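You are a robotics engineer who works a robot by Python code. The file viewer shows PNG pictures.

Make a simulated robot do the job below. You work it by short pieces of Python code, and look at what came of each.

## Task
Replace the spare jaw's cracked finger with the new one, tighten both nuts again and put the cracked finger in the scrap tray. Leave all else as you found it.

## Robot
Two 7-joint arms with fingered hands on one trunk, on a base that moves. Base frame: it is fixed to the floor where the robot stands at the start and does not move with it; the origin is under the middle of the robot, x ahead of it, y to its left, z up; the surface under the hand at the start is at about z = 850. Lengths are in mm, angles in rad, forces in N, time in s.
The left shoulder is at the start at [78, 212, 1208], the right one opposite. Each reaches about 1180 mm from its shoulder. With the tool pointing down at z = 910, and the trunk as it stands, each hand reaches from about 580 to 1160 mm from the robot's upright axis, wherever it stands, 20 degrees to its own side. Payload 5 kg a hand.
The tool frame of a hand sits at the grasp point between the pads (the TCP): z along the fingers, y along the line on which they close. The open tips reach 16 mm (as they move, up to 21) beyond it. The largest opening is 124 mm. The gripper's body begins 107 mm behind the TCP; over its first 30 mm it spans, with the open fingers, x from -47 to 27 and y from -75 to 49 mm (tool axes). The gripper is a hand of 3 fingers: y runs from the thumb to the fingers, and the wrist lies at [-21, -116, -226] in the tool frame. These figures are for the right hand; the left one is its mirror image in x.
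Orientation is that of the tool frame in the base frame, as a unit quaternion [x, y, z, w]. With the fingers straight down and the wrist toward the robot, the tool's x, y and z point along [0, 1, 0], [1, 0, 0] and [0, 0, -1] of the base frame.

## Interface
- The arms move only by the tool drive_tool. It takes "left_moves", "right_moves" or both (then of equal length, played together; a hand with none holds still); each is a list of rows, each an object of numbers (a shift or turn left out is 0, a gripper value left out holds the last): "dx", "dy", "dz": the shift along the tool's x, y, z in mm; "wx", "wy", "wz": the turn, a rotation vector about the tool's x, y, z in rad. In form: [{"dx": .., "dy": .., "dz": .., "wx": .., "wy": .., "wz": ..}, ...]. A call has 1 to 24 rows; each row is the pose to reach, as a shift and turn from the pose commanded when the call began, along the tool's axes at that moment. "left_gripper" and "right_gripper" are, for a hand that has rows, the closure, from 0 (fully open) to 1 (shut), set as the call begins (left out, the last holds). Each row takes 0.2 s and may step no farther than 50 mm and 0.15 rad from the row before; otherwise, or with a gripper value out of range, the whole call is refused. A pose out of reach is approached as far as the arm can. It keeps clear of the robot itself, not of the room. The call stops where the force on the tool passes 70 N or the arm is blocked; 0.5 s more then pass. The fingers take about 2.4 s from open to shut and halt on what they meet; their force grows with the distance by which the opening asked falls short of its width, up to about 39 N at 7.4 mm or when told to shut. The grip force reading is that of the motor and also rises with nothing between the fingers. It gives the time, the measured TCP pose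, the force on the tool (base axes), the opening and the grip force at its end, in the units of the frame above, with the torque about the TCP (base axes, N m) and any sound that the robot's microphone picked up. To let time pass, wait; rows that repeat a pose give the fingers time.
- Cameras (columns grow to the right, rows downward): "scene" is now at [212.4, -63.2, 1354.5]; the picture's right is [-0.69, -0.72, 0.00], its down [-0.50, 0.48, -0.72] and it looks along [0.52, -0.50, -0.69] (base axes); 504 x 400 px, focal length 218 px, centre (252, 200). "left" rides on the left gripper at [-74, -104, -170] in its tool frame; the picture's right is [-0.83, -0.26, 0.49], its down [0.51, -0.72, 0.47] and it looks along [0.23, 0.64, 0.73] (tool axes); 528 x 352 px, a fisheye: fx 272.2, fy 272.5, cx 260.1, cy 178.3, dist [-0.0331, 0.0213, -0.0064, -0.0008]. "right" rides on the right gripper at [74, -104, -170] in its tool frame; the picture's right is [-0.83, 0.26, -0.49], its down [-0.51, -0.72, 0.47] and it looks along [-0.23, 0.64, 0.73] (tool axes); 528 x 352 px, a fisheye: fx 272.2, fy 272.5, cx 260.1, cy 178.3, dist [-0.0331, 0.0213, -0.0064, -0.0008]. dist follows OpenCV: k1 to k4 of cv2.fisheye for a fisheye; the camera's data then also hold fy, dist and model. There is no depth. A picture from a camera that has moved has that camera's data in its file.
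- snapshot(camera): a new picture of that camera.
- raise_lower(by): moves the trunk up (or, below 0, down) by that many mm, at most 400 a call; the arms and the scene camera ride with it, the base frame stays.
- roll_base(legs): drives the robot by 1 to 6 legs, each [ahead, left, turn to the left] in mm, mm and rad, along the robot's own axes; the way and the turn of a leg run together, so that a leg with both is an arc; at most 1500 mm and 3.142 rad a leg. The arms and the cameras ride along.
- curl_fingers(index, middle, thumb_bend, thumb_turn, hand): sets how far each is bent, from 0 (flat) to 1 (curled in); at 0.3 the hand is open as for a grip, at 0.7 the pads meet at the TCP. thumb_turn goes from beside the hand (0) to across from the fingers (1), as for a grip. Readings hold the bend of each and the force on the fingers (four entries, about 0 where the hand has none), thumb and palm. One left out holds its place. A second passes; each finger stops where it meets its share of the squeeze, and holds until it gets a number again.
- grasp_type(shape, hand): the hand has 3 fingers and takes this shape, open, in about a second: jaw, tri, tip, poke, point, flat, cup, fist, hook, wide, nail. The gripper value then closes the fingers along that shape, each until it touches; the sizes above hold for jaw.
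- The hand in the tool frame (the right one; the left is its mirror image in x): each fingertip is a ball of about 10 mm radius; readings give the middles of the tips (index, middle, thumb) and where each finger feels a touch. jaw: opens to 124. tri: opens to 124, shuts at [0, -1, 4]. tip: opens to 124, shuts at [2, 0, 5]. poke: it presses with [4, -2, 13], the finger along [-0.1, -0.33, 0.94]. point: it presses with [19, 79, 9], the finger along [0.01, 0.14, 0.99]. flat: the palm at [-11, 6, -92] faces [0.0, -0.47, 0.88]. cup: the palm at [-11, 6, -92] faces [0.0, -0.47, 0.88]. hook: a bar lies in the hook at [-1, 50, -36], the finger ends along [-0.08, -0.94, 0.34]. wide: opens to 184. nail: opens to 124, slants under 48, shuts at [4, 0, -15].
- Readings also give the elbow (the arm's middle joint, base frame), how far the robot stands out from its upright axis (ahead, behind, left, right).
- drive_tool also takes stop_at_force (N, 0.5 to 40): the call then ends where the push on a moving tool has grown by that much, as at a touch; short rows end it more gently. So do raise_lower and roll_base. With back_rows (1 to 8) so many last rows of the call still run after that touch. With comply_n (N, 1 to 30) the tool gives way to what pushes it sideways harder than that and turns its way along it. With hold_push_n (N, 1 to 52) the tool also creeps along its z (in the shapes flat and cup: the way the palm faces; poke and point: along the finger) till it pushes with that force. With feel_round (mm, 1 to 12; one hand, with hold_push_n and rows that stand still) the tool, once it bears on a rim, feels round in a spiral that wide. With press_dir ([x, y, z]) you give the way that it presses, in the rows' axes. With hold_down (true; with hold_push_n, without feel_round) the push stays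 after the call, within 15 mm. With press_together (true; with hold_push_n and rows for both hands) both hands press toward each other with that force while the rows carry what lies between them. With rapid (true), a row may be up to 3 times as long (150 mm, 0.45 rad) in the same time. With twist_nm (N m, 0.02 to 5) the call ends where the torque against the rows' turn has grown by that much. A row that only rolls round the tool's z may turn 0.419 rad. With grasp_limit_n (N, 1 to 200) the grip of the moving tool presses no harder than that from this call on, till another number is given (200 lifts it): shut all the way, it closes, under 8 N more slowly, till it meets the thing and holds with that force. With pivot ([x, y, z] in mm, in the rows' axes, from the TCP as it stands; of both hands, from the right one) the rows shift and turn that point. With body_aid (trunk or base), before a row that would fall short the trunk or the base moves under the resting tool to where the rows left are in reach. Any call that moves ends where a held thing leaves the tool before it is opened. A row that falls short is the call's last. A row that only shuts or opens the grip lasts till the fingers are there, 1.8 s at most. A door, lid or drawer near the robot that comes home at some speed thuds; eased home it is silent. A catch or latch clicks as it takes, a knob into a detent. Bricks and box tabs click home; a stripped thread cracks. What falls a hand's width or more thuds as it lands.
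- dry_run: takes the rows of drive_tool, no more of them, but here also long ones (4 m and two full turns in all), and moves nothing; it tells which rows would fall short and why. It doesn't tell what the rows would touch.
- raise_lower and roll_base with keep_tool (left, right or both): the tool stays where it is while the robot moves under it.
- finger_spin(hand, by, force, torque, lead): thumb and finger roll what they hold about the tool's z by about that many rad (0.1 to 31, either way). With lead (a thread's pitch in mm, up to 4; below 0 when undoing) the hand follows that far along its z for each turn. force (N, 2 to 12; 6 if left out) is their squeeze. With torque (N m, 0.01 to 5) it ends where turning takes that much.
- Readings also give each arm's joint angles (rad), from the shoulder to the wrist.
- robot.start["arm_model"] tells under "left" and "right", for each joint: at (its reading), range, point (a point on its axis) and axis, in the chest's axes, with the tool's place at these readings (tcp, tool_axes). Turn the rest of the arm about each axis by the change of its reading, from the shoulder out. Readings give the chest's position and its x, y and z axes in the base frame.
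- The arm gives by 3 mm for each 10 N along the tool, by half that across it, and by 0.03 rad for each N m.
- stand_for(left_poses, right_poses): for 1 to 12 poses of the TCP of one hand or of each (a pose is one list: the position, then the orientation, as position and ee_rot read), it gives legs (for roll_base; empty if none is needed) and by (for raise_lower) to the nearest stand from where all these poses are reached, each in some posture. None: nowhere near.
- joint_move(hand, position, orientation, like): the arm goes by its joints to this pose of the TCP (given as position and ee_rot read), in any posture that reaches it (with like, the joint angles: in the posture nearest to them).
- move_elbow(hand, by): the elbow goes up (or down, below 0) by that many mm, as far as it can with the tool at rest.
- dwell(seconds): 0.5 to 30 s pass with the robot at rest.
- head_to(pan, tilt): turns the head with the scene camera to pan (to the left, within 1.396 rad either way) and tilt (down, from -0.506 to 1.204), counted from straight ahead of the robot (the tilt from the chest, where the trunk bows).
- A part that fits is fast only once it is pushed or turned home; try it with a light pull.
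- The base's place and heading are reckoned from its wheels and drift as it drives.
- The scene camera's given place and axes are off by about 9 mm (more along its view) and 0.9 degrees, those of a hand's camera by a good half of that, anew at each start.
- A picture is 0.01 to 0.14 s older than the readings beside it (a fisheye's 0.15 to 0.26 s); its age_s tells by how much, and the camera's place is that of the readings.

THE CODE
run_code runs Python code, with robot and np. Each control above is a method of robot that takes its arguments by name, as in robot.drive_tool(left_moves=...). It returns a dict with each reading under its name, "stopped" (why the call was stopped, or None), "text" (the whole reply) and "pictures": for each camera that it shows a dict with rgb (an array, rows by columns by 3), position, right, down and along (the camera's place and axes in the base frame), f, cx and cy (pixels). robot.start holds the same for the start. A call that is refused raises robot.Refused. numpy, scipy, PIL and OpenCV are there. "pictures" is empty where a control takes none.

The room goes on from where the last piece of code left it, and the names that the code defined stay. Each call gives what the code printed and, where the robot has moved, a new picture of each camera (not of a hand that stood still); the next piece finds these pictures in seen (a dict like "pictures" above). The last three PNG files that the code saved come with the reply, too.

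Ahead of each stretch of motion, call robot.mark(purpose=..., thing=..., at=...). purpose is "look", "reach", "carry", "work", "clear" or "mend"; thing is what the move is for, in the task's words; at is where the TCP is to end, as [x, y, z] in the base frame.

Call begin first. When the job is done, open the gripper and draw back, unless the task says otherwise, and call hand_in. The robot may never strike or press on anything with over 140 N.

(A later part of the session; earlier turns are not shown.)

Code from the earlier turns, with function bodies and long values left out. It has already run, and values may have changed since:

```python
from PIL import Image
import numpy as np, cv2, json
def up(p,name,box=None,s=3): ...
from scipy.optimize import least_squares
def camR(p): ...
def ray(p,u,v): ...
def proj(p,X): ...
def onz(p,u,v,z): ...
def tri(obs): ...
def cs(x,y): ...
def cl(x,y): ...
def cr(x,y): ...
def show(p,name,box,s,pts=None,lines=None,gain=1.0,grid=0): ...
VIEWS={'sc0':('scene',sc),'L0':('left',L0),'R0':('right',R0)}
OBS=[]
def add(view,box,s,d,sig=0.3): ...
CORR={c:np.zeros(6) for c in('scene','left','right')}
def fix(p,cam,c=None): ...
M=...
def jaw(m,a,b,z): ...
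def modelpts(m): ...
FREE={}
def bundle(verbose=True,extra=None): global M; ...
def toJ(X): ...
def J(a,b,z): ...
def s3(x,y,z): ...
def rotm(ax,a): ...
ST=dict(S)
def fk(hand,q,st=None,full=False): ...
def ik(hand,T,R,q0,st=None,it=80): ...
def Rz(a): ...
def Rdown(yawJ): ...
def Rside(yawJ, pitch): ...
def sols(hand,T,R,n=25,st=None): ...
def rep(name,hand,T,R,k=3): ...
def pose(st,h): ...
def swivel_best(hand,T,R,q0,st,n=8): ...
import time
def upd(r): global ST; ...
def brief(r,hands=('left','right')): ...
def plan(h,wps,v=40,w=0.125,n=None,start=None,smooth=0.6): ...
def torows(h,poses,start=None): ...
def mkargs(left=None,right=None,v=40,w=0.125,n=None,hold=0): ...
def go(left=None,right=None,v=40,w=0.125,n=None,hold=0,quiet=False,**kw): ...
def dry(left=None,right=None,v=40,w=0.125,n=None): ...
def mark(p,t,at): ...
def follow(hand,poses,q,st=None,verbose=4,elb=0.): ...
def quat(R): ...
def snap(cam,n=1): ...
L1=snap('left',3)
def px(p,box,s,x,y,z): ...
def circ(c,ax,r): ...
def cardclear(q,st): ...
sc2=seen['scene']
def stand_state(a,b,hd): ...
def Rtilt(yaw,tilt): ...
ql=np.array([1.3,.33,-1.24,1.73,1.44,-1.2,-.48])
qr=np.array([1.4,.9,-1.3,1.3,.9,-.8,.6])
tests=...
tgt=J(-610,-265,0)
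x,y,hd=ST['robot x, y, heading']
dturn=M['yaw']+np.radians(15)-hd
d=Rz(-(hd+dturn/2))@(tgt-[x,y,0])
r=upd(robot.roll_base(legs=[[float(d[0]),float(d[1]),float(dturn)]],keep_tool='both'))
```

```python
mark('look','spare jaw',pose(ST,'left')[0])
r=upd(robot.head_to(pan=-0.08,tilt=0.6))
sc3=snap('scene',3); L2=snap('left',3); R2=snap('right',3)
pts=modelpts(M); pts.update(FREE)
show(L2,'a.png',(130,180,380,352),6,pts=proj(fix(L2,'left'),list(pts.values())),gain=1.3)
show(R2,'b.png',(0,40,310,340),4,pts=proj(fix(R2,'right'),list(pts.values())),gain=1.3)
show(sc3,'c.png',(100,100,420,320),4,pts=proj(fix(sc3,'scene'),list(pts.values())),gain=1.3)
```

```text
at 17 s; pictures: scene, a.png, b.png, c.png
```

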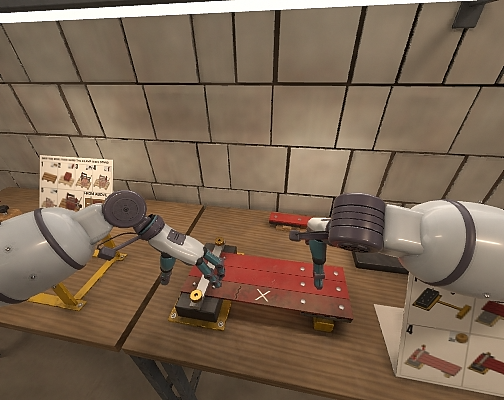

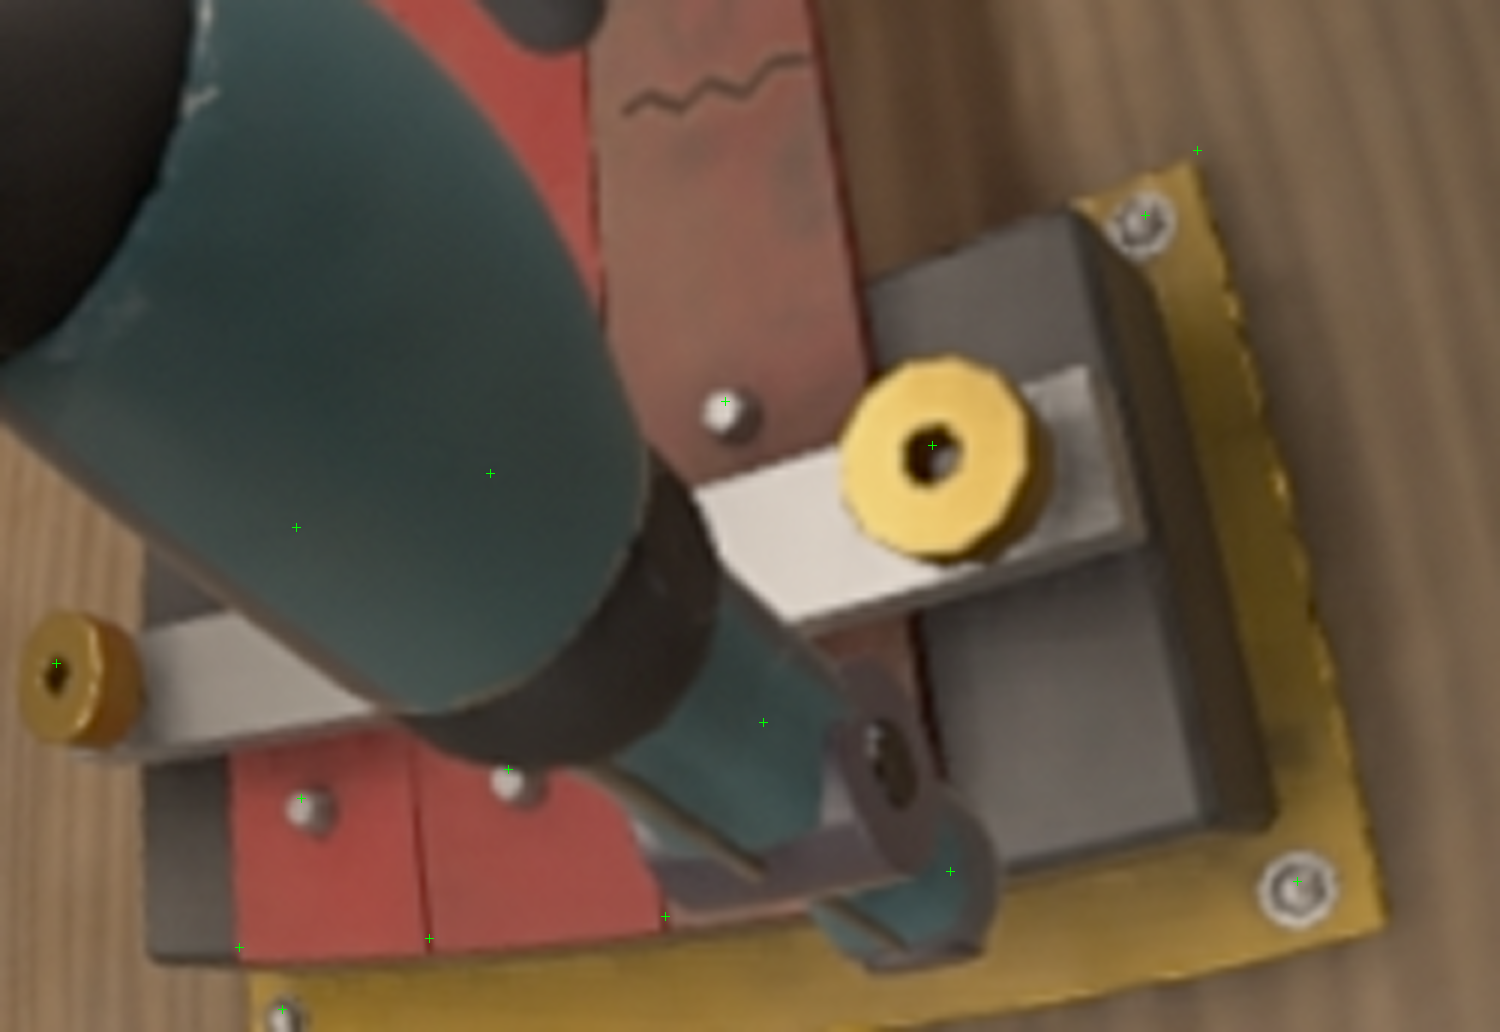

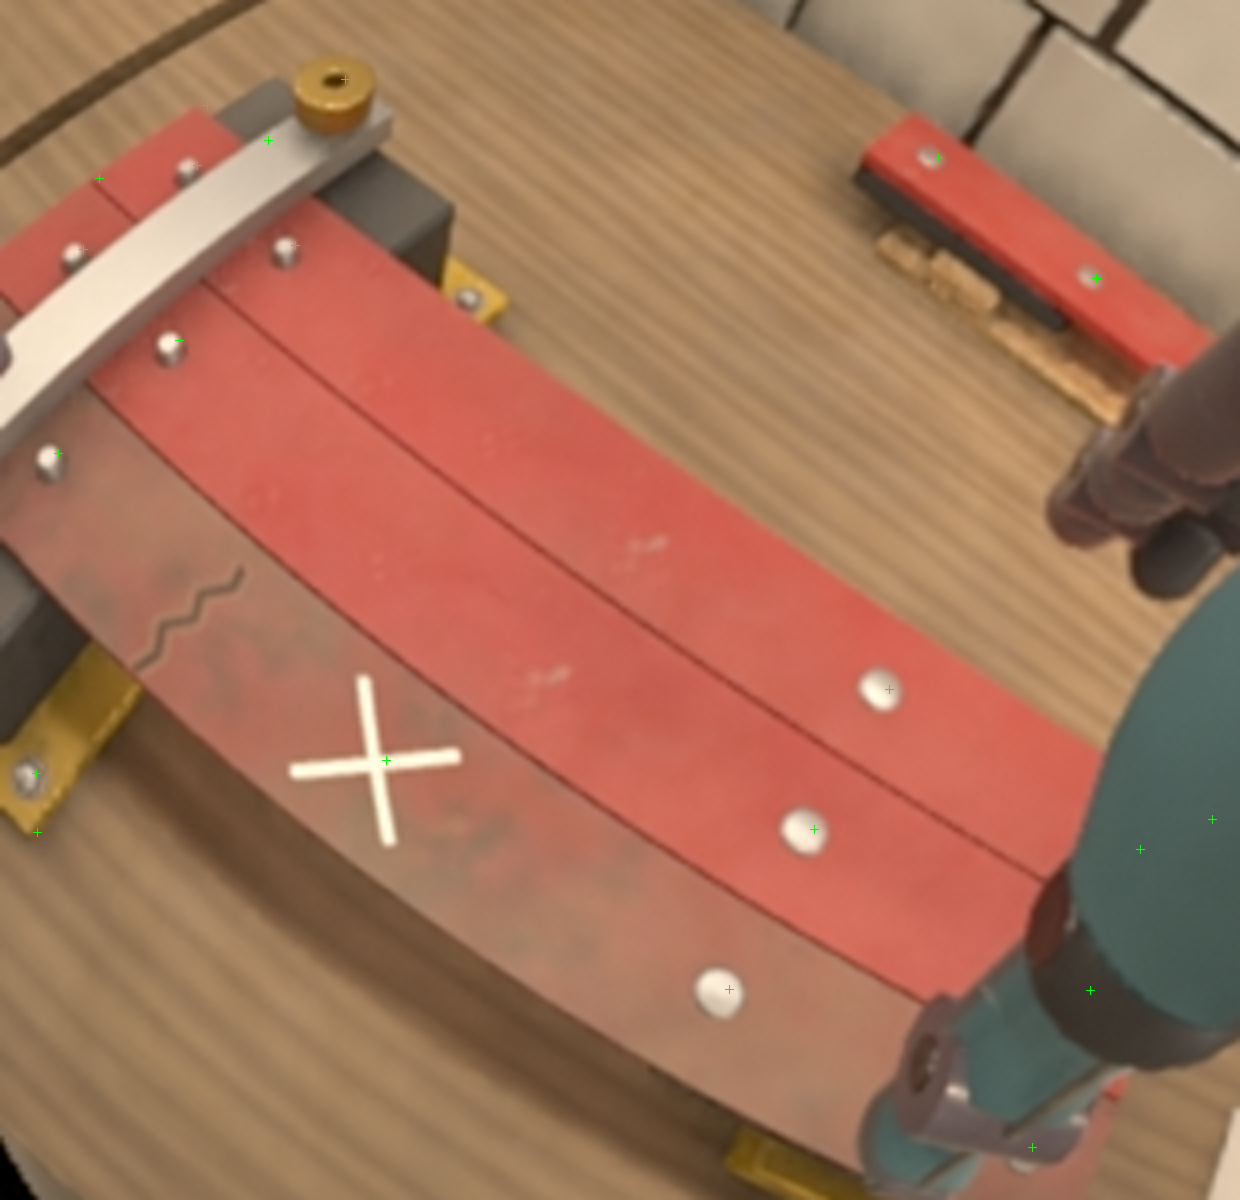

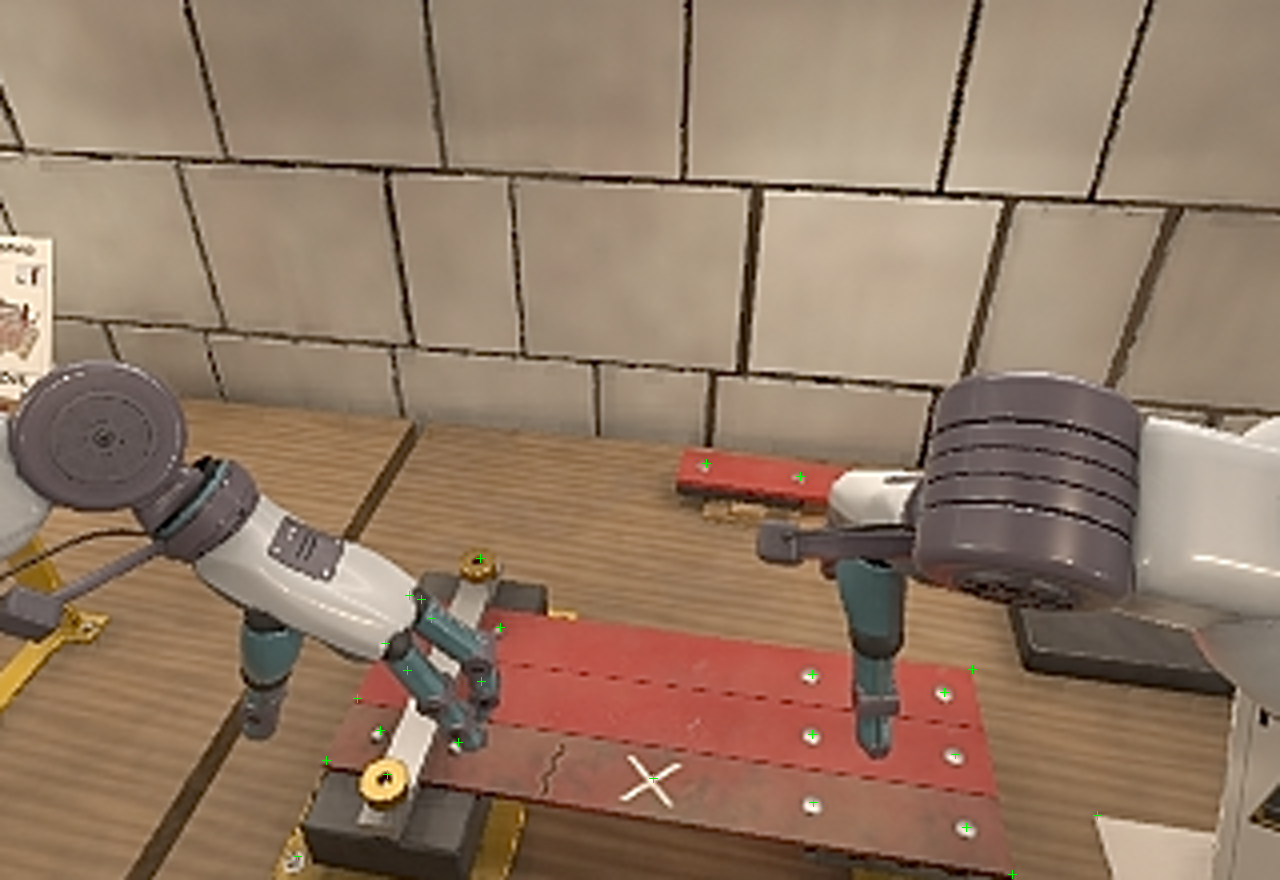

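```python
VIEWS.update(sc3=('scene',sc3),L2=('left',L2),R2=('right',R2))
EP0={'sc0','L0','R0','sc1','L1','R1'}
add('L2',(130,180),6,{'nutN':(932,455),'nutF':(56,676),'pinN_R':(723,411),'pinF_L':(301,807),'pinM_L':(506,781),'screwNR':(1140,223),'screwNL':(1298,888),'screwFL':(282,1018),'rootF':(237,964),'rootMF':(431,952),'rootNM':(665,929),'plateNR':(1194,161)})
add('R2',(0,40),4,{'nutF':(335,80),'pinF_L':(189,168),'pinM_L':(75,253),'pinF_R':(285,246),'pinM_R':(169,343),'pinN_R':(49,457),'rivF1':(880,690),'rivM1':(804,832),'rivN1':(719,993),'screwNR':(29,776),'plateNR':(31,835),'rootF':(200,108),'rootMF':(94,182),'newriv1':(930,157),'newriv2':(1089,277),'X':(376,763)},0.35)
add('sc3',(100,100),4,{'nutN':(384,778),'nutF':(478,561),'rivF1':(810,676),'rivM1':(811,737),'rivN1':(812,805),'rivF2':(944,693),'rivM2':(953,756),'rivN2':(965,829),'X':(651,780),'newriv1':(704,466),'newriv2':(798,478),'screwNL':(294,860)},0.4)
EPS=np.zeros(3); VN={}
def fixv(k,c=None,ep=None,vn=None):
    cam,p=VIEWS[k]; c=CORR[cam] if c is None else c; ep=EPS if ep is None else ep; vn=VN.get(k,np.zeros(6)) if vn is None else vn
    q=fix(p,cam,c+vn)
    if k in EP0:
        R=Rz(ep[2]); c0=np.array([660,-220,0.]); q['position']=R@(q['position']-c0)+c0+[ep[0],ep[1],0]
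        for n in('right','down','along'): q[n]=R@q[n]
    return q
def bundle(verbose=True,extra=None,listfree=True):
    global M,EPS
    mp=modelpts(M)
    names=sorted({o[1] for o in OBS if o[1] not in mp})
    for n in names:
        if n not in FREE: FREE[n]=tri([(fixv(o[0]),o[2],o[3]) for o in OBS if o[1]==n])[0]
    keys=list(M); cams=list(CORR); vk=list(VIEWS)
    x0=np.r_[[M[k] for k in keys],np.concatenate([CORR[c] for c in cams]),EPS,np.concatenate([VN.get(k,np.zeros(6)) for k in vk]),np.concatenate([FREE[n] for n in names])]
    byv={k:[o for o in OBS if o[0]==k] for k in vk}
    def unpack(x):
        m=dict(zip(keys,x[:len(keys)])); i=len(keys)
        cc={c:x[i+6*j:i+6*j+6] for j,c in enumerate(cams)}; i+=18
        ep=x[i:i+3]; i+=3
        vn={k:x[i+6*j:i+6*j+6] for j,k in enumerate(vk)}; i+=6*len(vk)
        return m,cc,ep,vn,{n:x[i+3*j:i+3*j+3] for j,n in enumerate(names)}
    M0=dict(M)
    def res(x,raw=False):
        m,cc,ep,vn,fr=unpack(x); pts=modelpts(m); pts.update(fr); r=[]
        for k in vk:
            if not byv[k]: continue
            e=proj(fixv(k,cc[VIEWS[k][0]],ep,vn[k]),[pts[o[1]] for o in byv[k]])-np.array([o[2:4] for o in byv[k]])
            if raw: r+=list(zip(byv[k],e))
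            else: r.append((e/np.array([[o[4]] for o in byv[k]])).ravel())
        if raw: return r
        for c in cams:
            k=1 if c=='scene' else .55
            r+=[cc[c][:3]/(np.array([4,4,7])*k),cc[c][3:]/(0.009*k)]
        for k in vk: r+=[vn[k][:3]/.5,vn[k][3:]/.0015]
        r+=[ep/[10,10,.02],np.array([(m[k]-M0[k])/50 for k in keys])]
        if extra: r.append(np.array(extra(m,cc,pts)))
        return np.concatenate(r)
    s=least_squares(res,x0,loss='soft_l1',f_scale=2,x_scale='jac',max_nfev=15)
    m,cc,ep,vn,fr=unpack(s.x); sd=np.sqrt(np.diag(np.linalg.pinv(s.jac.T@s.jac)))
    M=m; CORR.update(cc); FREE.update(fr); EPS=ep; VN.update(vn)
    if verbose:
        print({k:(round(float(m[k]),4 if k=='yaw' else 1),round(float(sd[i]),3 if k=='yaw' else 1)) for i,k in enumerate(keys)})
        for c in cams: print(c,cc[c][:3],np.round(np.degrees(cc[c][3:]),2).tolist())
        r=res(s.x,True); print('ep',ep[:2],ep[2],'rms',np.sqrt(np.mean(np.square([e for o,e in r]))),[(o[0],o[1],np.round(e,1).tolist()) for o,e in r if np.hypot(*e)>0.9])
        if listfree:
            for n in names: print(n,toJ(fr[n]))
t0=time.time(); bundle(); print(time.time()-t0)
for k in VN: print(k,VN[k][:3],np.round(np.degrees(VN[k][3:]),2).tolist())
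# nut size, bar and block heights
def P(v,box,s,x,y): return (fixv(v),box[0]+x/s-.5,box[1]+y/s-.5)
for n,o in {'barNR top':[P('L0',(400,240),12,665,826),P('R0',(15,0),8,243,388),P('L2',(130,180),6,1086,366)],
 'barNL top':[P('L0',(400,240),12,288,905),P('R0',(15,0),8,198,320),P('L2',(130,180),6,1124,521)],
 'blockNR top':[P('R0',(15,0),8,318,600),P('L2',(130,180),6,1072,207)]}.items():
    X,e=tri(o); print(n,toJ(X),e)
print('nut rim',[np.round(toJ(onz(*P('L0',(400,240),12,x,y),M['zn']))-[-M['Ln'],0,0],1) for x,y in[(258,600),(706,500),(520,315),(440,782)]])
print('hole',[np.round(toJ(onz(*P('L0',(400,240),12,x,y),M['zn']))-[-M['Ln'],0,0],1) for x,y in[(416,555),(555,535),(490,475),(480,623)]])
```

```text
{'x0': (662.5, 0.8), 'y0': (-221.7, 0.8), 'yaw': (-0.3474, 0.003), 'Ln': (112.2, 0.4), 'zn': (955.1, 2.1), 'w': (59.1, 0.2), 'p': (32.5, 0.1), 'zp': (925.7, 2.1), 'r1': (-306.2, 0.9), 'r2': (-414.4, 1.2), 'zr': (920.1, 2.2), 'br': (66.1, 0.3), 'bt': (-440.5, 1.4), 'zt': (919.3, 2.2), 'sa': (135.2, 0.4), 's1': (-71.8, 0.3), 's2': (79.4, 0.3), 'zs': (861.8, 2.2)}
scene [ 0.7  2.8 16. ] [0.57, -0.22, 0.79]
left [ 0.9 -0.   3. ] [-0.26, 0.2, 0.04]
right [ 6.5 -0.4 -0.4] [0.09, -0.12, 0.06]
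ep [-0.6  2.4] 0.002667544377876059 rms 0.22293858839984454 [('L0', 'rootN', [-0.6, 0.7]), ('L0', 'rootF', [-0.9, 0.4])]
X [ -60.  -186.7  920.2]
cardFL [  12.1 -538.8  852.4]
cardNL [-178.5 -544.6  850.9]
labBL [ 147.7 -743.2  860.3]
labTL [ 147.5 -736.1  885. ]
newriv1 [ 358.6 -190.2  900.8]
newriv2 [ 352.7 -298.4  900.7]
plateNR [-150.3  -84.   858.2]
2.3860538005828857
sc0 [ 0.  0. -0.] [-0.03, -0.0, 0.02]
L0 [-0.1 -0.   0. ] [0.04, -0.01, -0.01]
R0 [-0.1 -0.1 -0. ] [0.01, -0.0, -0.01]
sc1 [ 0.  0. -0.] [0.01, 0.01, 0.0]
L1 [-0.3  0.1  0.4] [-0.1, -0.07, -0.02]
R1 [-0.2  0.5 -0. ] [-0.05, -0.03, 0.0]
sc3 [-0.  -0.   0.1] [0.03, -0.01, -0.0]
L2 [ 0.4 -0.1 -0.3] [0.03, 0.11, 0.04]
R2 [ 0.5 -0.3  0.1] [0.04, 0.02, 0.01]
barNR top [-134.7  -15.1  934. ] [array([-0.2, -0.8]), array([-0.5,  0.1]), array([-0.1, -0.3])]
barNL top [-135.1   14.5  933.8] [array([ 0.7, -0.2]), array([-0.1, -0. ]), array([0. , 0.6])]
blockNR top [-132.6  -57.4  909.4] [array([ 0., -0.]), array([ 0.1, -0. ])]
nut rim [array([ -0.5,  17. , 955.1]), array([ -0.8, -17.3, 955.1]), array([ 15.7,  -5.2, 955.1]), array([-16.3,   4.9, 955.1])]
hole [array([  0.2,   5. , 955.1]), array([ -0.6,  -5.6, 955.1]), array([  4.7,  -1.3, 955.1]), array([ -5.6,   0.8, 955.1])]
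at 17 s; pictures: none, as the robot has not moved
```

```python
mark('reach','near nut',J(-M['Ln'],0,953))
r=upd(robot.grasp_type(shape='tip',hand='left')); brief(r,['left'])
r=go(left=[(J(-M['Ln'],0,985),Rdown(-85))],n=6,left_gripper=0.58)
L3=snap('left',2)
pts=modelpts(M); T,R=pose(ST,'left')
show(L3,'a.png',(170,90,400,352),5,pts=proj(fix(L3,'left'),list(pts.values())+[T+R@t for t in ST['left_fingertips']]),gain=1.3)
```

```text
t 17.9 stopped None
  left J [-114.3   -0.7 1019.1] yaw -80.4 z [-0.001, 0.002, -1.0] F [-0.2 -0.9  0. ] Tq [0.04, -0.02, 0.01] w 119.3 g 0.1
     ff [0.1, 0.1, 0.0, 0.0, 0.0, 0.0] tips [[-1.3, 67.1, 4.8], [12.9, -2.6, -50.8], [0.0, -72.3, 1.5]] q [1.17, 0.92, -1.07, 1.96, 1.69, -1.23, -0.78] elb [-478.4  362.3 1197.7]
t 19.6 stopped None
  left J [-111.5   -1.1  985.7] yaw -84.8 z [0.0, -0.002, -1.0] F [-0.1 -0.5  0.1] Tq [-0.02, -0.04, -0.03] w 54.0 g 0.0
     ff [0.1, 0.0, 0.0, 0.0, 0.1, 0.0] tips [[-0.1, 36.1, 5.0], [11.7, -4.9, -56.5], [-0.4, -38.8, 4.0]] q [1.14, 0.9, -1.08, 1.92, 1.69, -1.24, -0.89] elb [-472.8  352.5 1178.4]
  | left joints allow a turn about the tool's z of: [2.618, -3.316]
at 20 s; pictures: scene, left, a.png
```

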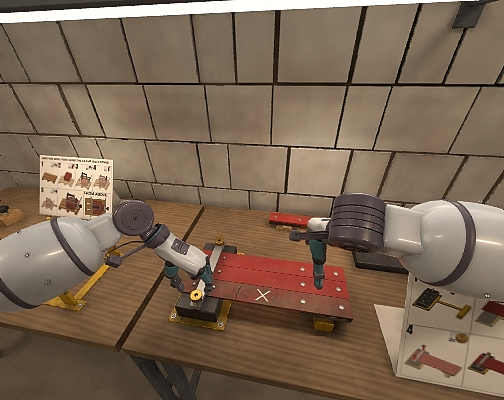

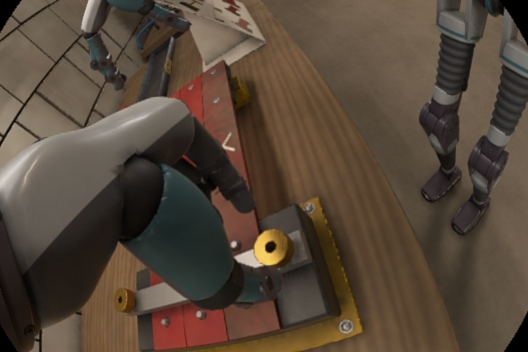

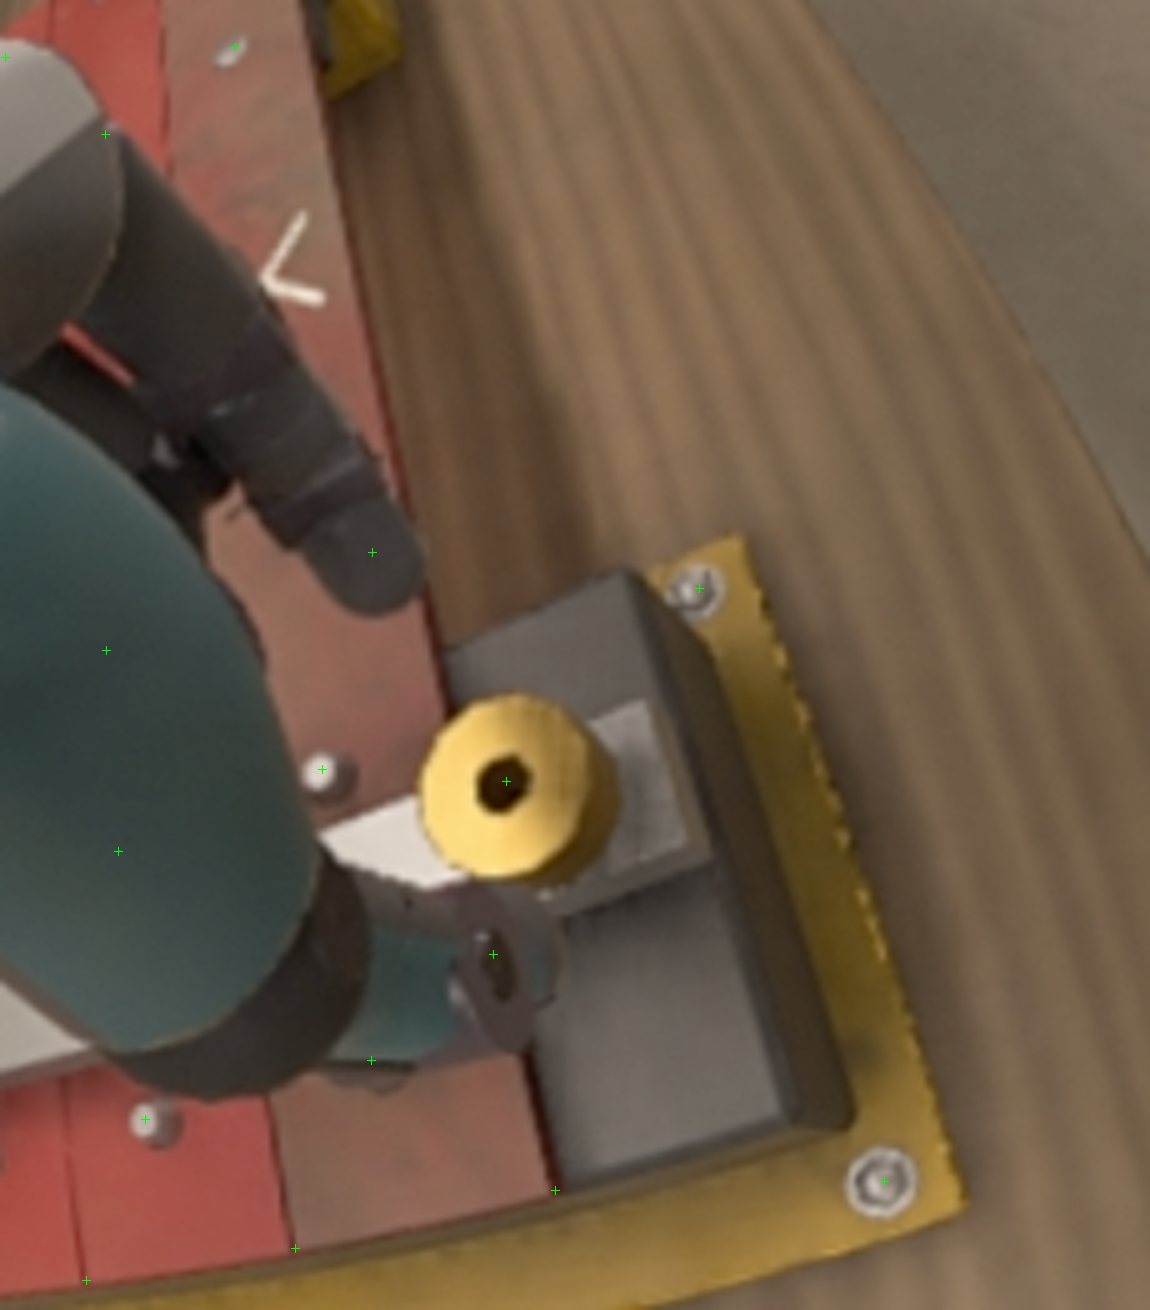

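```python
VIEWS['L3']=('left',L3)
add('L3',(170,90),5,{'nutN':(503,784),'pinN_R':(320,772),'pinM_L':(146,1120),'screwNR':(694,591),'screwNL':(881,1183),'rootN':(555,1190),'rootNM':(295,1248),'rootMF':(86,1281),'plateNR':(741,535),'rivN1':(230,51)})
bundle(listfree=False)
r=go(left=[(J(-M['Ln'],-0.7,952),Rdown(-85))],n=5)
mark('work','near nut',J(-M['Ln'],0,952))
def rel(h,rows,**kw):
    r=upd(robot.drive_tool(**{h+'_moves':rows},**kw)); brief(r,[h]); return r
r=rel('left',[{'dz':0}],left_gripper=1.0,grasp_limit_n=35)
```

```text
{'x0': (662.7, 0.8), 'y0': (-221.9, 0.8), 'yaw': (-0.3467, 0.003), 'Ln': (112.2, 0.4), 'zn': (954.9, 2.1), 'w': (59.1, 0.2), 'p': (32.5, 0.1), 'zp': (925.5, 2.1), 'r1': (-306.2, 0.9), 'r2': (-414.4, 1.2), 'zr': (919.9, 2.2), 'br': (66.1, 0.3), 'bt': (-440.5, 1.3), 'zt': (919.0, 2.1), 'sa': (135.2, 0.4), 's1': (-71.8, 0.3), 's2': (79.5, 0.3), 'zs': (861.5, 2.2)}
scene [ 0.8  2.9 16.2] [0.58, -0.23, 0.78]
left [ 0.9 -0.2  3. ] [-0.26, 0.24, 0.05]
right [ 6.5 -0.3 -0.1] [0.09, -0.11, 0.05]
ep [-0.5  2.4] 0.0031608225223827887 rms 0.22373973703772582 [('L0', 'rootN', [-0.5, 0.8]), ('L0', 'rootF', [-0.8, 0.4]), ('L0', 'plateNR', [-0.7, -0.6])]
t 21.1 stopped None
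  left J [-112.     0.5  952.2] yaw -85.3 z [0.0, -0.002, -1.0] F [ 0.6  0.3 -0.3] Tq [-0.0, -0.02, 0.01] w 52.9 g 0.1
     ff [0.0, 0.1, 0.0, 0.0, 0.1, 0.0] tips [[-0.1, 36.1, 5.0], [13.0, -4.2, -56.1], [0.2, -36.8, 4.0]] q [1.1, 0.89, -1.09, 1.88, 1.67, -1.21, -0.94] elb [-476.4  352.1 1167.6]
  | left joints allow a turn about the tool's z of: [2.618, -3.316]
t 22.8 stopped None
  left J [-112.6    0.6  951.5] yaw -85.3 z [-0.002, -0.002, -1.0] F [-2.2  0.2  0.5] Tq [-0.02, 0.02, -0.02] w 29.5 g 32.7
     ff [24.5, 0.0, 0.1, 0.0, 25.3, 0.0] tips [[-1.5, 23.4, 4.8], [13.2, -5.1, -59.6], [-0.2, -22.8, 2.8]] q [1.1, 0.89, -1.1, 1.88, 1.67, -1.21, -0.94] elb [-477.6  351.9 1170.1]
  | left_mean force: [-0.19, -0.18, 0.03]
  | left_touch: [[1.6, 18.0, 3.8], -, [0.3, -14.7, 3.2]]
  | right_mean force: [-0.18, -0.06, 0.09]
  | left joints allow a turn about the tool's z of: [2.618, -3.316]
at 23 s; pictures: scene, left
```

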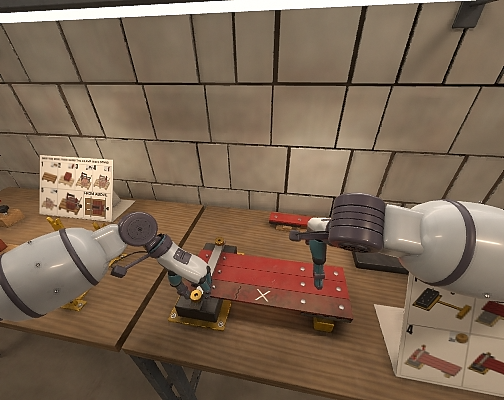

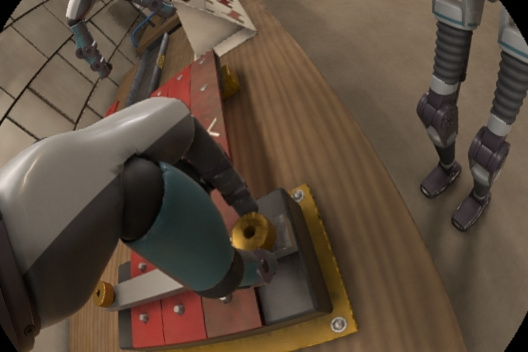

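```python
Lg0=seen['left']
r=rel('left',[{'wz':-0.05},{'wz':-0.1},{'wz':-0.12}],pivot=[0.5,1.2,0])
```

```text
t 23.9 stopped None
  left J [-112.8    0.8  951.8] yaw -78.4 z [-0.004, -0.001, -1.0] F [-0.4  0.4  0.2] Tq [-0.04, -0.0, -0.02] w 29.0 g 15.8
     ff [14.4, 0.1, 0.0, 0.0, 15.1, 0.0] tips [[-2.1, 25.6, 4.5], [12.9, -4.1, -71.5], [-1.6, -22.4, 3.4]] q [1.08, 0.91, -1.09, 1.92, 1.62, -1.15, -0.82] elb [-485.5  354.2 1168.7]
  | left_touch: [[0.2, 18.2, 4.7], -, [0.1, -14.7, 2.7]]
  | left joints allow a turn about the tool's z of: [2.618, -2.269]
at 24 s; pictures: scene, left
```

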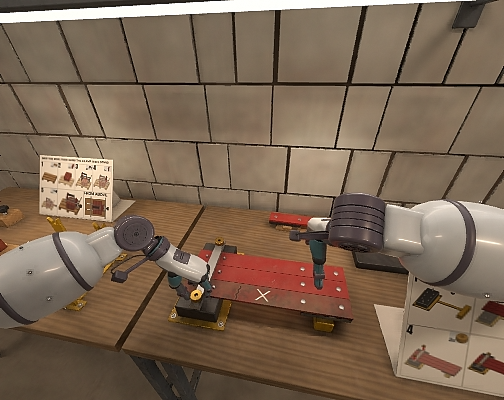

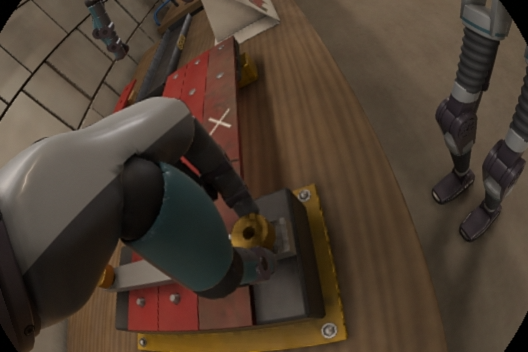

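```python
Lg1=snap('left',3)
a=show(Lg0,None,(220,195,295,290),9,gain=1.6); b=show(Lg1,None,(220,195,295,290),9,gain=1.6)
Image.fromarray(np.hstack([a,b])).save('a.png')
```

```text
at 24 s; pictures: a.png
```

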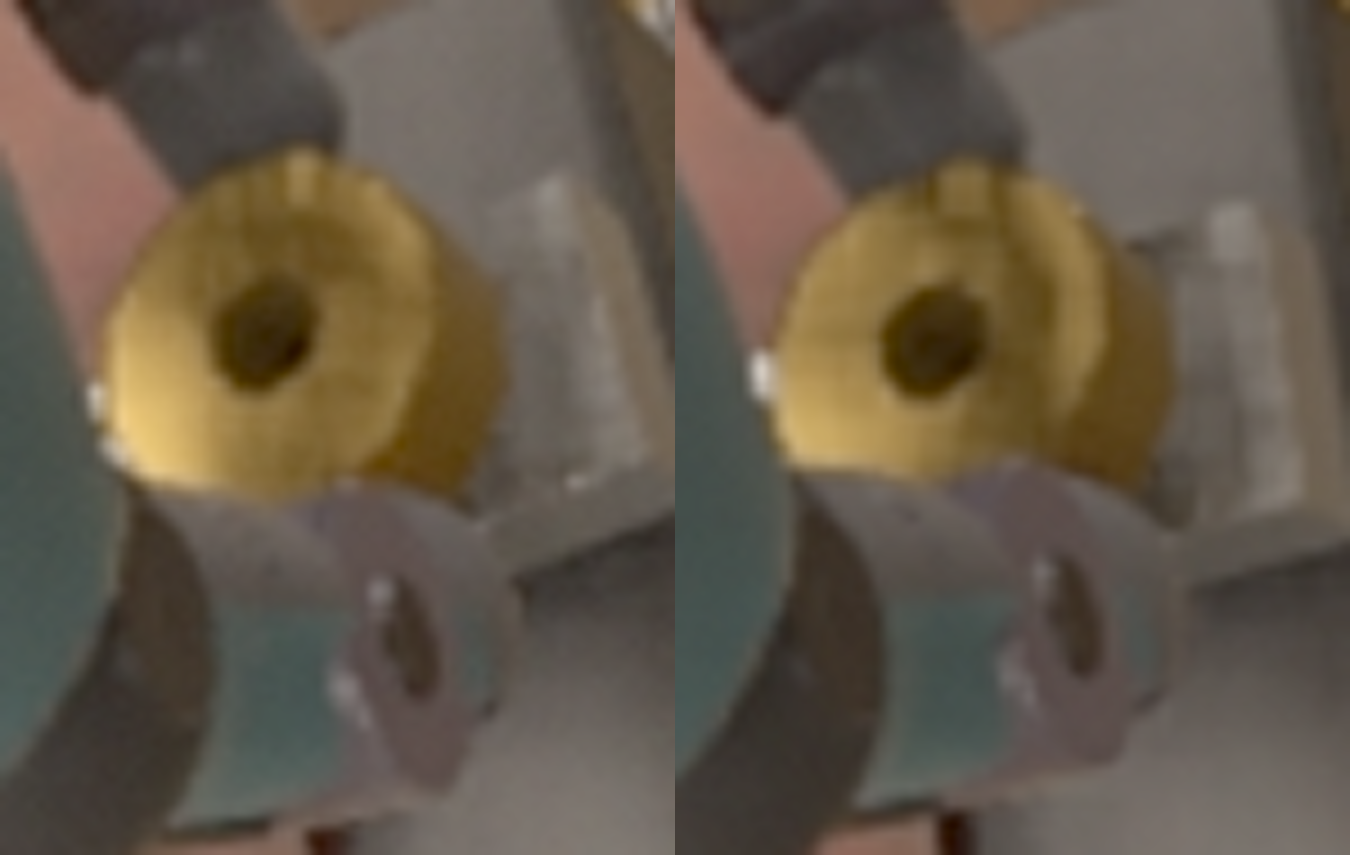

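```python
r=upd(robot.finger_spin(hand='left',by=-12.57,force=8,torque=0.8,lead=-1.5)); brief(r,['left'])
Lg2=snap('left',3)
a=show(Lg1,None,(220,195,295,290),9,gain=1.6); b=show(Lg2,None,(220,195,295,290),9,gain=1.6)
Image.fromarray(np.hstack([a,b])).save('a.png')
```

```text
t 89.1 stopped None
  left J [-111.2   -0.9  953.5] yaw -76.8 z [-0.006, 0.015, -1.0] F [-0.8  0.5  0.1] Tq [-0.03, 0.02, -0.02] w 59.5 g 0.1
     ff [0.0, 0.1, 0.0, 0.1, 0.0, 0.0] tips [[0.0, 38.9, 5.1], [13.6, -3.5, -56.3], [-0.5, -42.2, 3.5]] q [0.92, 0.84, -0.87, 1.93, 1.5, -1.29, -0.77] elb [-498.3  332.3 1120. ]
  | left_mean force: [-0.03, -0.16, 0.03]
  | right_mean force: [-0.06, -0.04, -0.04]
  | fingers rolled: -6.301
  | strokes: 6
at 89 s; pictures: scene, left, a.png
```

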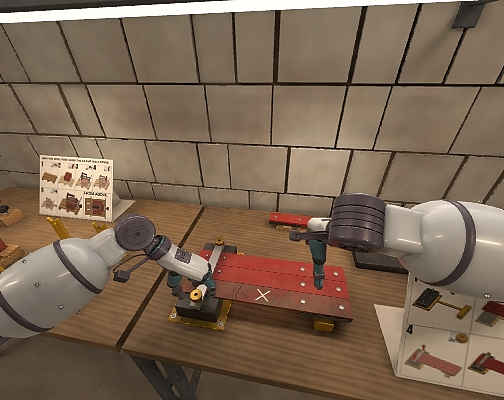

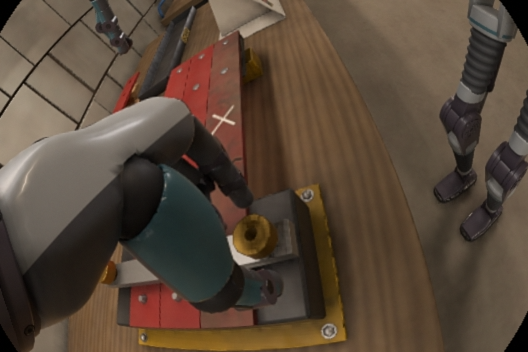

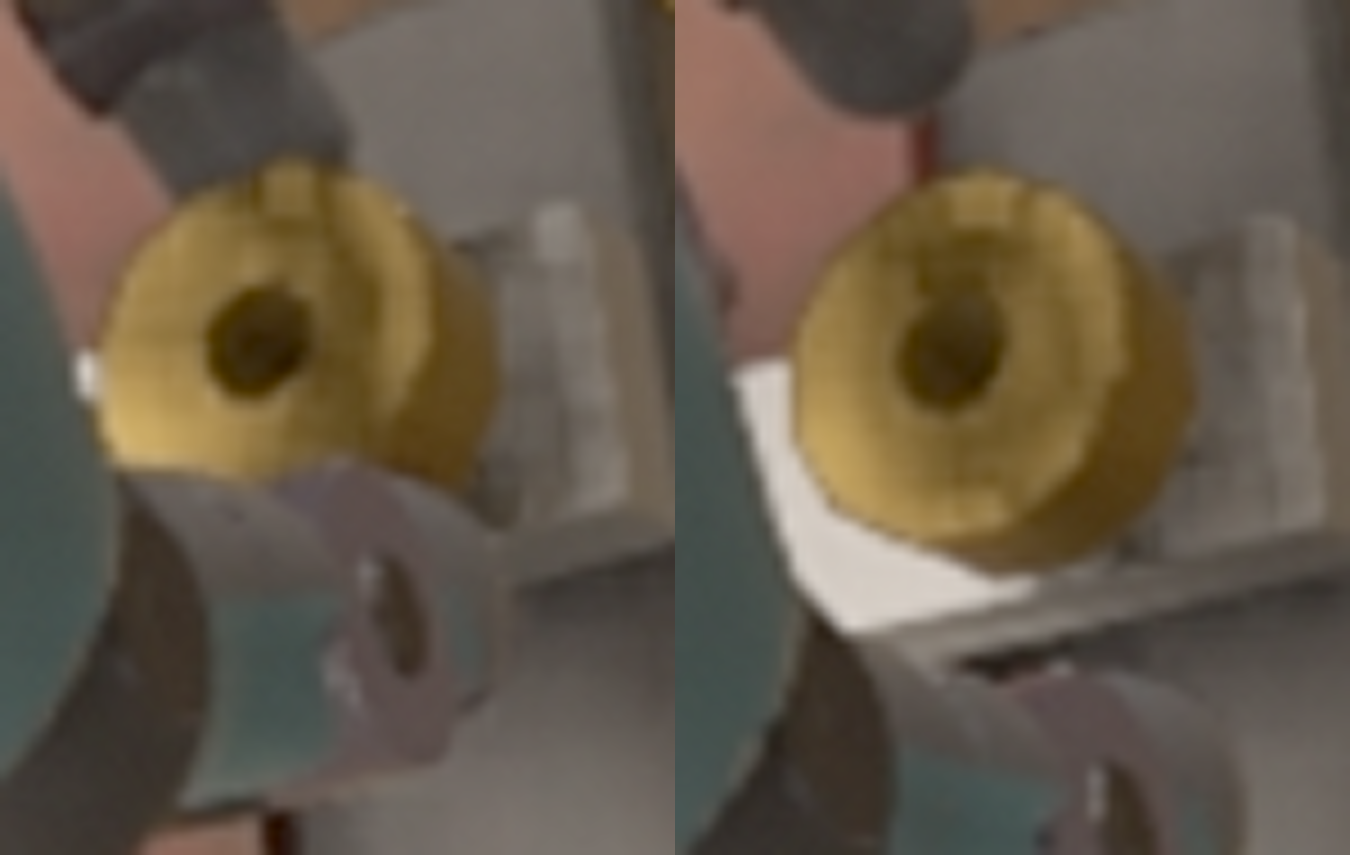

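```python
print(r['text'][-700:])
def blob(p,uv,rad=5,dark=False,it=4):
    g=p['rgb'].astype(float); g=g.min(2) if not dark else g.sum(2)/3
    u,v=uv
    for _ in range(it):
        x0,y0=int(round(u))-rad-1,int(round(v))-rad-1
        if x0<0 or y0<0 or x0+2*rad+3>g.shape[1] or y0+2*rad+3>g.shape[0]: return None
        w=g[y0:y0+2*rad+3,x0:x0+2*rad+3]; yy,xx=np.mgrid[y0:y0+2*rad+3,x0:x0+2*rad+3]
        m=(xx-u)**2+(yy-v)**2<=rad**2
        if dark: w=-w
        lo,hi=np.percentile(w[m],25),np.percentile(w[m],97)
        ww=np.clip((w-lo)/(hi-lo+1e-6)-.35,0,.3)*m
        u,v=(ww*xx).sum()/ww.sum(),(ww*yy).sum()/ww.sum()
    return np.array([u,v])
def local(p,cam,names,rads=None,verbose=False):
    # small pose correction of one picture from fixed bright features
    pts=modelpts(M); pts.update(FREE); q=fix(p,cam); ob=[]
    for n in names:
        X=pts[n]; uv=proj(q,X)[0]; dist=np.linalg.norm(X-q['position'])
        rad=int(np.ceil((11 if n.startswith('screw') else 8)*p['f']/dist))
        b=blob(p,uv,rad)
        if b is not None and np.hypot(*(b-uv))<4: ob.append((n,X,b))
    f=lambda x:np.r_[np.concatenate([(proj(fix(p,cam,CORR[cam]+x),X)[0]-b)/.3 for n,X,b in ob]),x[:3]/.7,x[3:]/.002]
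    s=least_squares(f,np.zeros(6),loss='soft_l1',f_scale=2)
    if verbose: print([(n,np.round(proj(fix(p,cam,CORR[cam]+s.x),X)[0]-b,1).tolist()) for n,X,b in ob],s.x[:3],np.round(np.degrees(s.x[3:]),2).tolist())
    return fix(p,cam,CORR[cam]+s.x)
def nutz(p,a,guess,names):
    q=local(p,'left',names,verbose=True); X=J(a,0,guess)
    b=blob(p,proj(q,X)[0],10,dark=True)
    zs=np.arange(945,985,.05); e=np.linalg.norm(proj(q,[J(a,0,z) for z in zs])-b,axis=1)
    return round(float(zs[e.argmin()]),2),round(float(e.min()),2)
for p in(L3,Lg0,Lg1,Lg2): print(nutz(p,-M['Ln'],956,['screwNR','screwNL','pinF_L','pinM_L','rivN1','screwFL']))
```

```text
4, -0.04]
right_wrist_torque: [0.06, 0.02, 0.0]
right_width: 123.8
right_grasp_force: 0.1
right_shape: jaw
right_bend: [0.3, 0.3, 0.3, 0.97]
right_finger forces: [0.0, 0.0, 0.0, 0.0, 0.1, 0.1]
right_fingertips: [[8.8, 71.5, 4.3], [-16.2, 71.7, 4.8], [-0.5, -71.7, 1.3]]
right_joint angles: [1.262, 1.045, -1.196, 2.356, 0.702, -1.587, 1.388]
right_elbow: [208.9, -895.4, 1241.0]
trunk travel left (down, up): [-543.0, 20.0]
robot x, y, heading: [-6.2, -268.4, -0.089]
stands out: [646.0, 260.0, 644.0, 692.0]
chest position: [0.6, -266.6, 1365.0]
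chest axes: [[0.9761, -0.084, -0.2004], [0.0857, 0.9963, 0.0], [0.1997, -0.0172, 0.9797]]
head pan, tilt: [-0.079, 0.6]
fingers rolled: -6.301
strokes: 6
[('screwNR', [-0.4, 0.6]), ('screwNL', [0.2, -0.3]), ('pinF_L', [-0.2, 0.0]), ('pinM_L', [0.1, 0.1]), ('rivN1', [0.3, -0.6])] [ 0.2 -0.1 -0.2] [0.08, -0.01, 0.04]
(953.4, 0.58)
[('screwNR', [-0.7, 0.4]), ('screwNL', [0.2, -0.3]), ('pinF_L', [-0.3, 0.2]), ('pinM_L', [0.2, 0.2]), ('rivN1', [0.4, -0.8])] [-0.   0.1 -0.7] [0.03, -0.08, 0.05]
(955.05, 0.58)
[('screwNR', [-0.2, 0.0]), ('screwNL', [-0.1, -0.1]), ('pinF_L', [-0.5, 0.1]), ('pinM_L', [-0.0, 0.2]), ('rivN1', [0.6, -0.4]), ('screwFL', [0.7, -0.0])] [ 0.3 -0.1 -0.2] [0.16, 0.15, 0.04]
(953.15, 0.62)
[('screwNR', [-0.4, -0.0]), ('screwNL', [-0.2, -0.2]), ('pinF_L', [-0.3, 0.0]), ('pinM_L', [0.2, 0.1]), ('rivN1', [0.5, -0.1]), ('screwFL', [0.5, 0.1])] [-0.1 -0.2  1.5] [0.09, 0.05, -0.03]
(958.1, 1.58)
at 89 s; pictures: none, as the robot has not moved
```

```python
def ringJ(a,b,z,r,n=40): return [J(a+r*np.cos(t),b+r*np.sin(t),z) for t in np.linspace(0,2*np.pi,n)]
nm=['screwNR','screwNL','pinF_L','pinM_L','rivN1','screwFL']
for p,uv in((Lg0,(220+265/9-.5,195+331/9-.5)),(Lg1,(248.2,232.6)),(Lg2,(250.3,233.6))):
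    q=local(p,'left',nm); zs=np.arange(945,985,.05); e=np.linalg.norm(proj(q,[J(-M['Ln'],0,z) for z in zs])-uv,axis=1); print(zs[e.argmin()],e.min())
ims=[]
q=local(Lg2,'left',nm)
for z in(955,958):
    ims.append(show(Lg2,None,(225,205,290,270),11,gain=1.6,lines=[proj(q,ringJ(-M['Ln'],0,z,17)),proj(q,ringJ(-M['Ln'],0,z,5.3)),proj(q,ringJ(-M['Ln'],0,z-20.5,17))]))
Image.fromarray(np.hstack(ims)).save('a.png')
R3=snap('right',3); show(R3,'b.png',(0,40,120,180),8,gain=1.3)
```

```text
955.1999999999907 0.22094078718218418
954.9999999999909 0.11506191817289976
957.149999999989 0.2120786923992471
at 89 s; pictures: a.png, b.png
```

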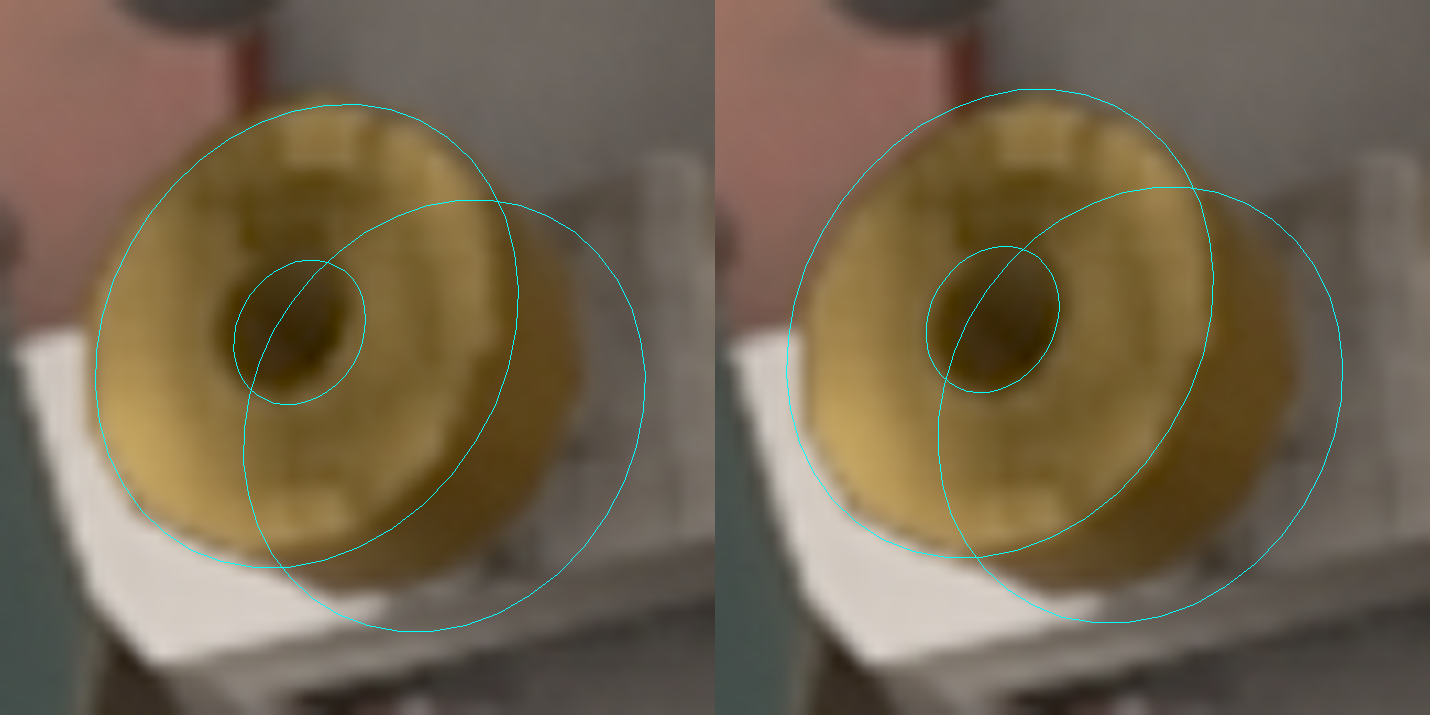

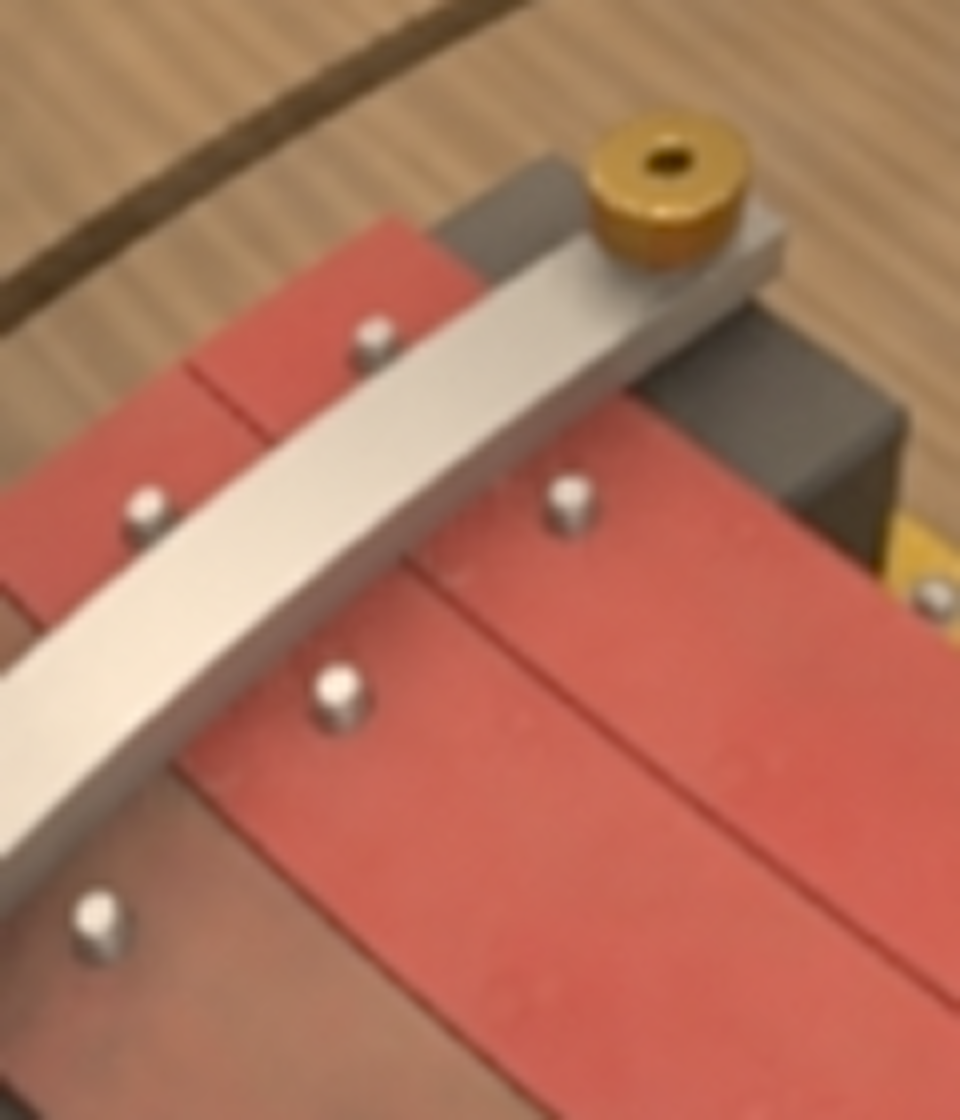

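```python
r=upd(robot.finger_spin(hand='left',by=-25,force=9,lead=-1.75)); brief(r,['left'])
Lg3=snap('left',3)
def nutview(p,a,zs,name='a.png',box=(215,190,300,285),s=8):
    q=local(p,'left',nm)
    Image.fromarray(np.hstack([show(p,None,box,s,gain=1.6,lines=[proj(q,ringJ(a,0,z,16.3)),proj(q,ringJ(a,0,z,5.3))]) for z in zs])).save(name)
zt=ST['left_position'][2]
nutview(Lg3,-M['Ln'],[zt+3.5,zt+6.5])
```

```text
t 185.5 stopped None
  left J [-111.5   -1.2  958.8] yaw 24.0 z [-0.022, 0.016, -1.0] F [0.1 0.5 0.2] Tq [0.0, -0.01, 0.02] w 111.7 g 0.0
     ff [0.0, 0.0, 0.0, 0.0, 0.0, 0.0] tips [[-0.3, 69.8, 3.9], [12.1, -4.2, -56.8], [-0.2, -72.1, 2.8]] q [0.63, 0.6, -0.7, 2.26, 0.23, -1.78, 0.99] elb [-522.6  236.9  999.7]
  | left_mean force: [-0.05, -0.02, -0.09]
  | right_mean force: [-0.04, -0.04, -0.04]
  | fingers rolled: -11.17
  | strokes: 7
at 186 s; pictures: scene, left, a.png
```

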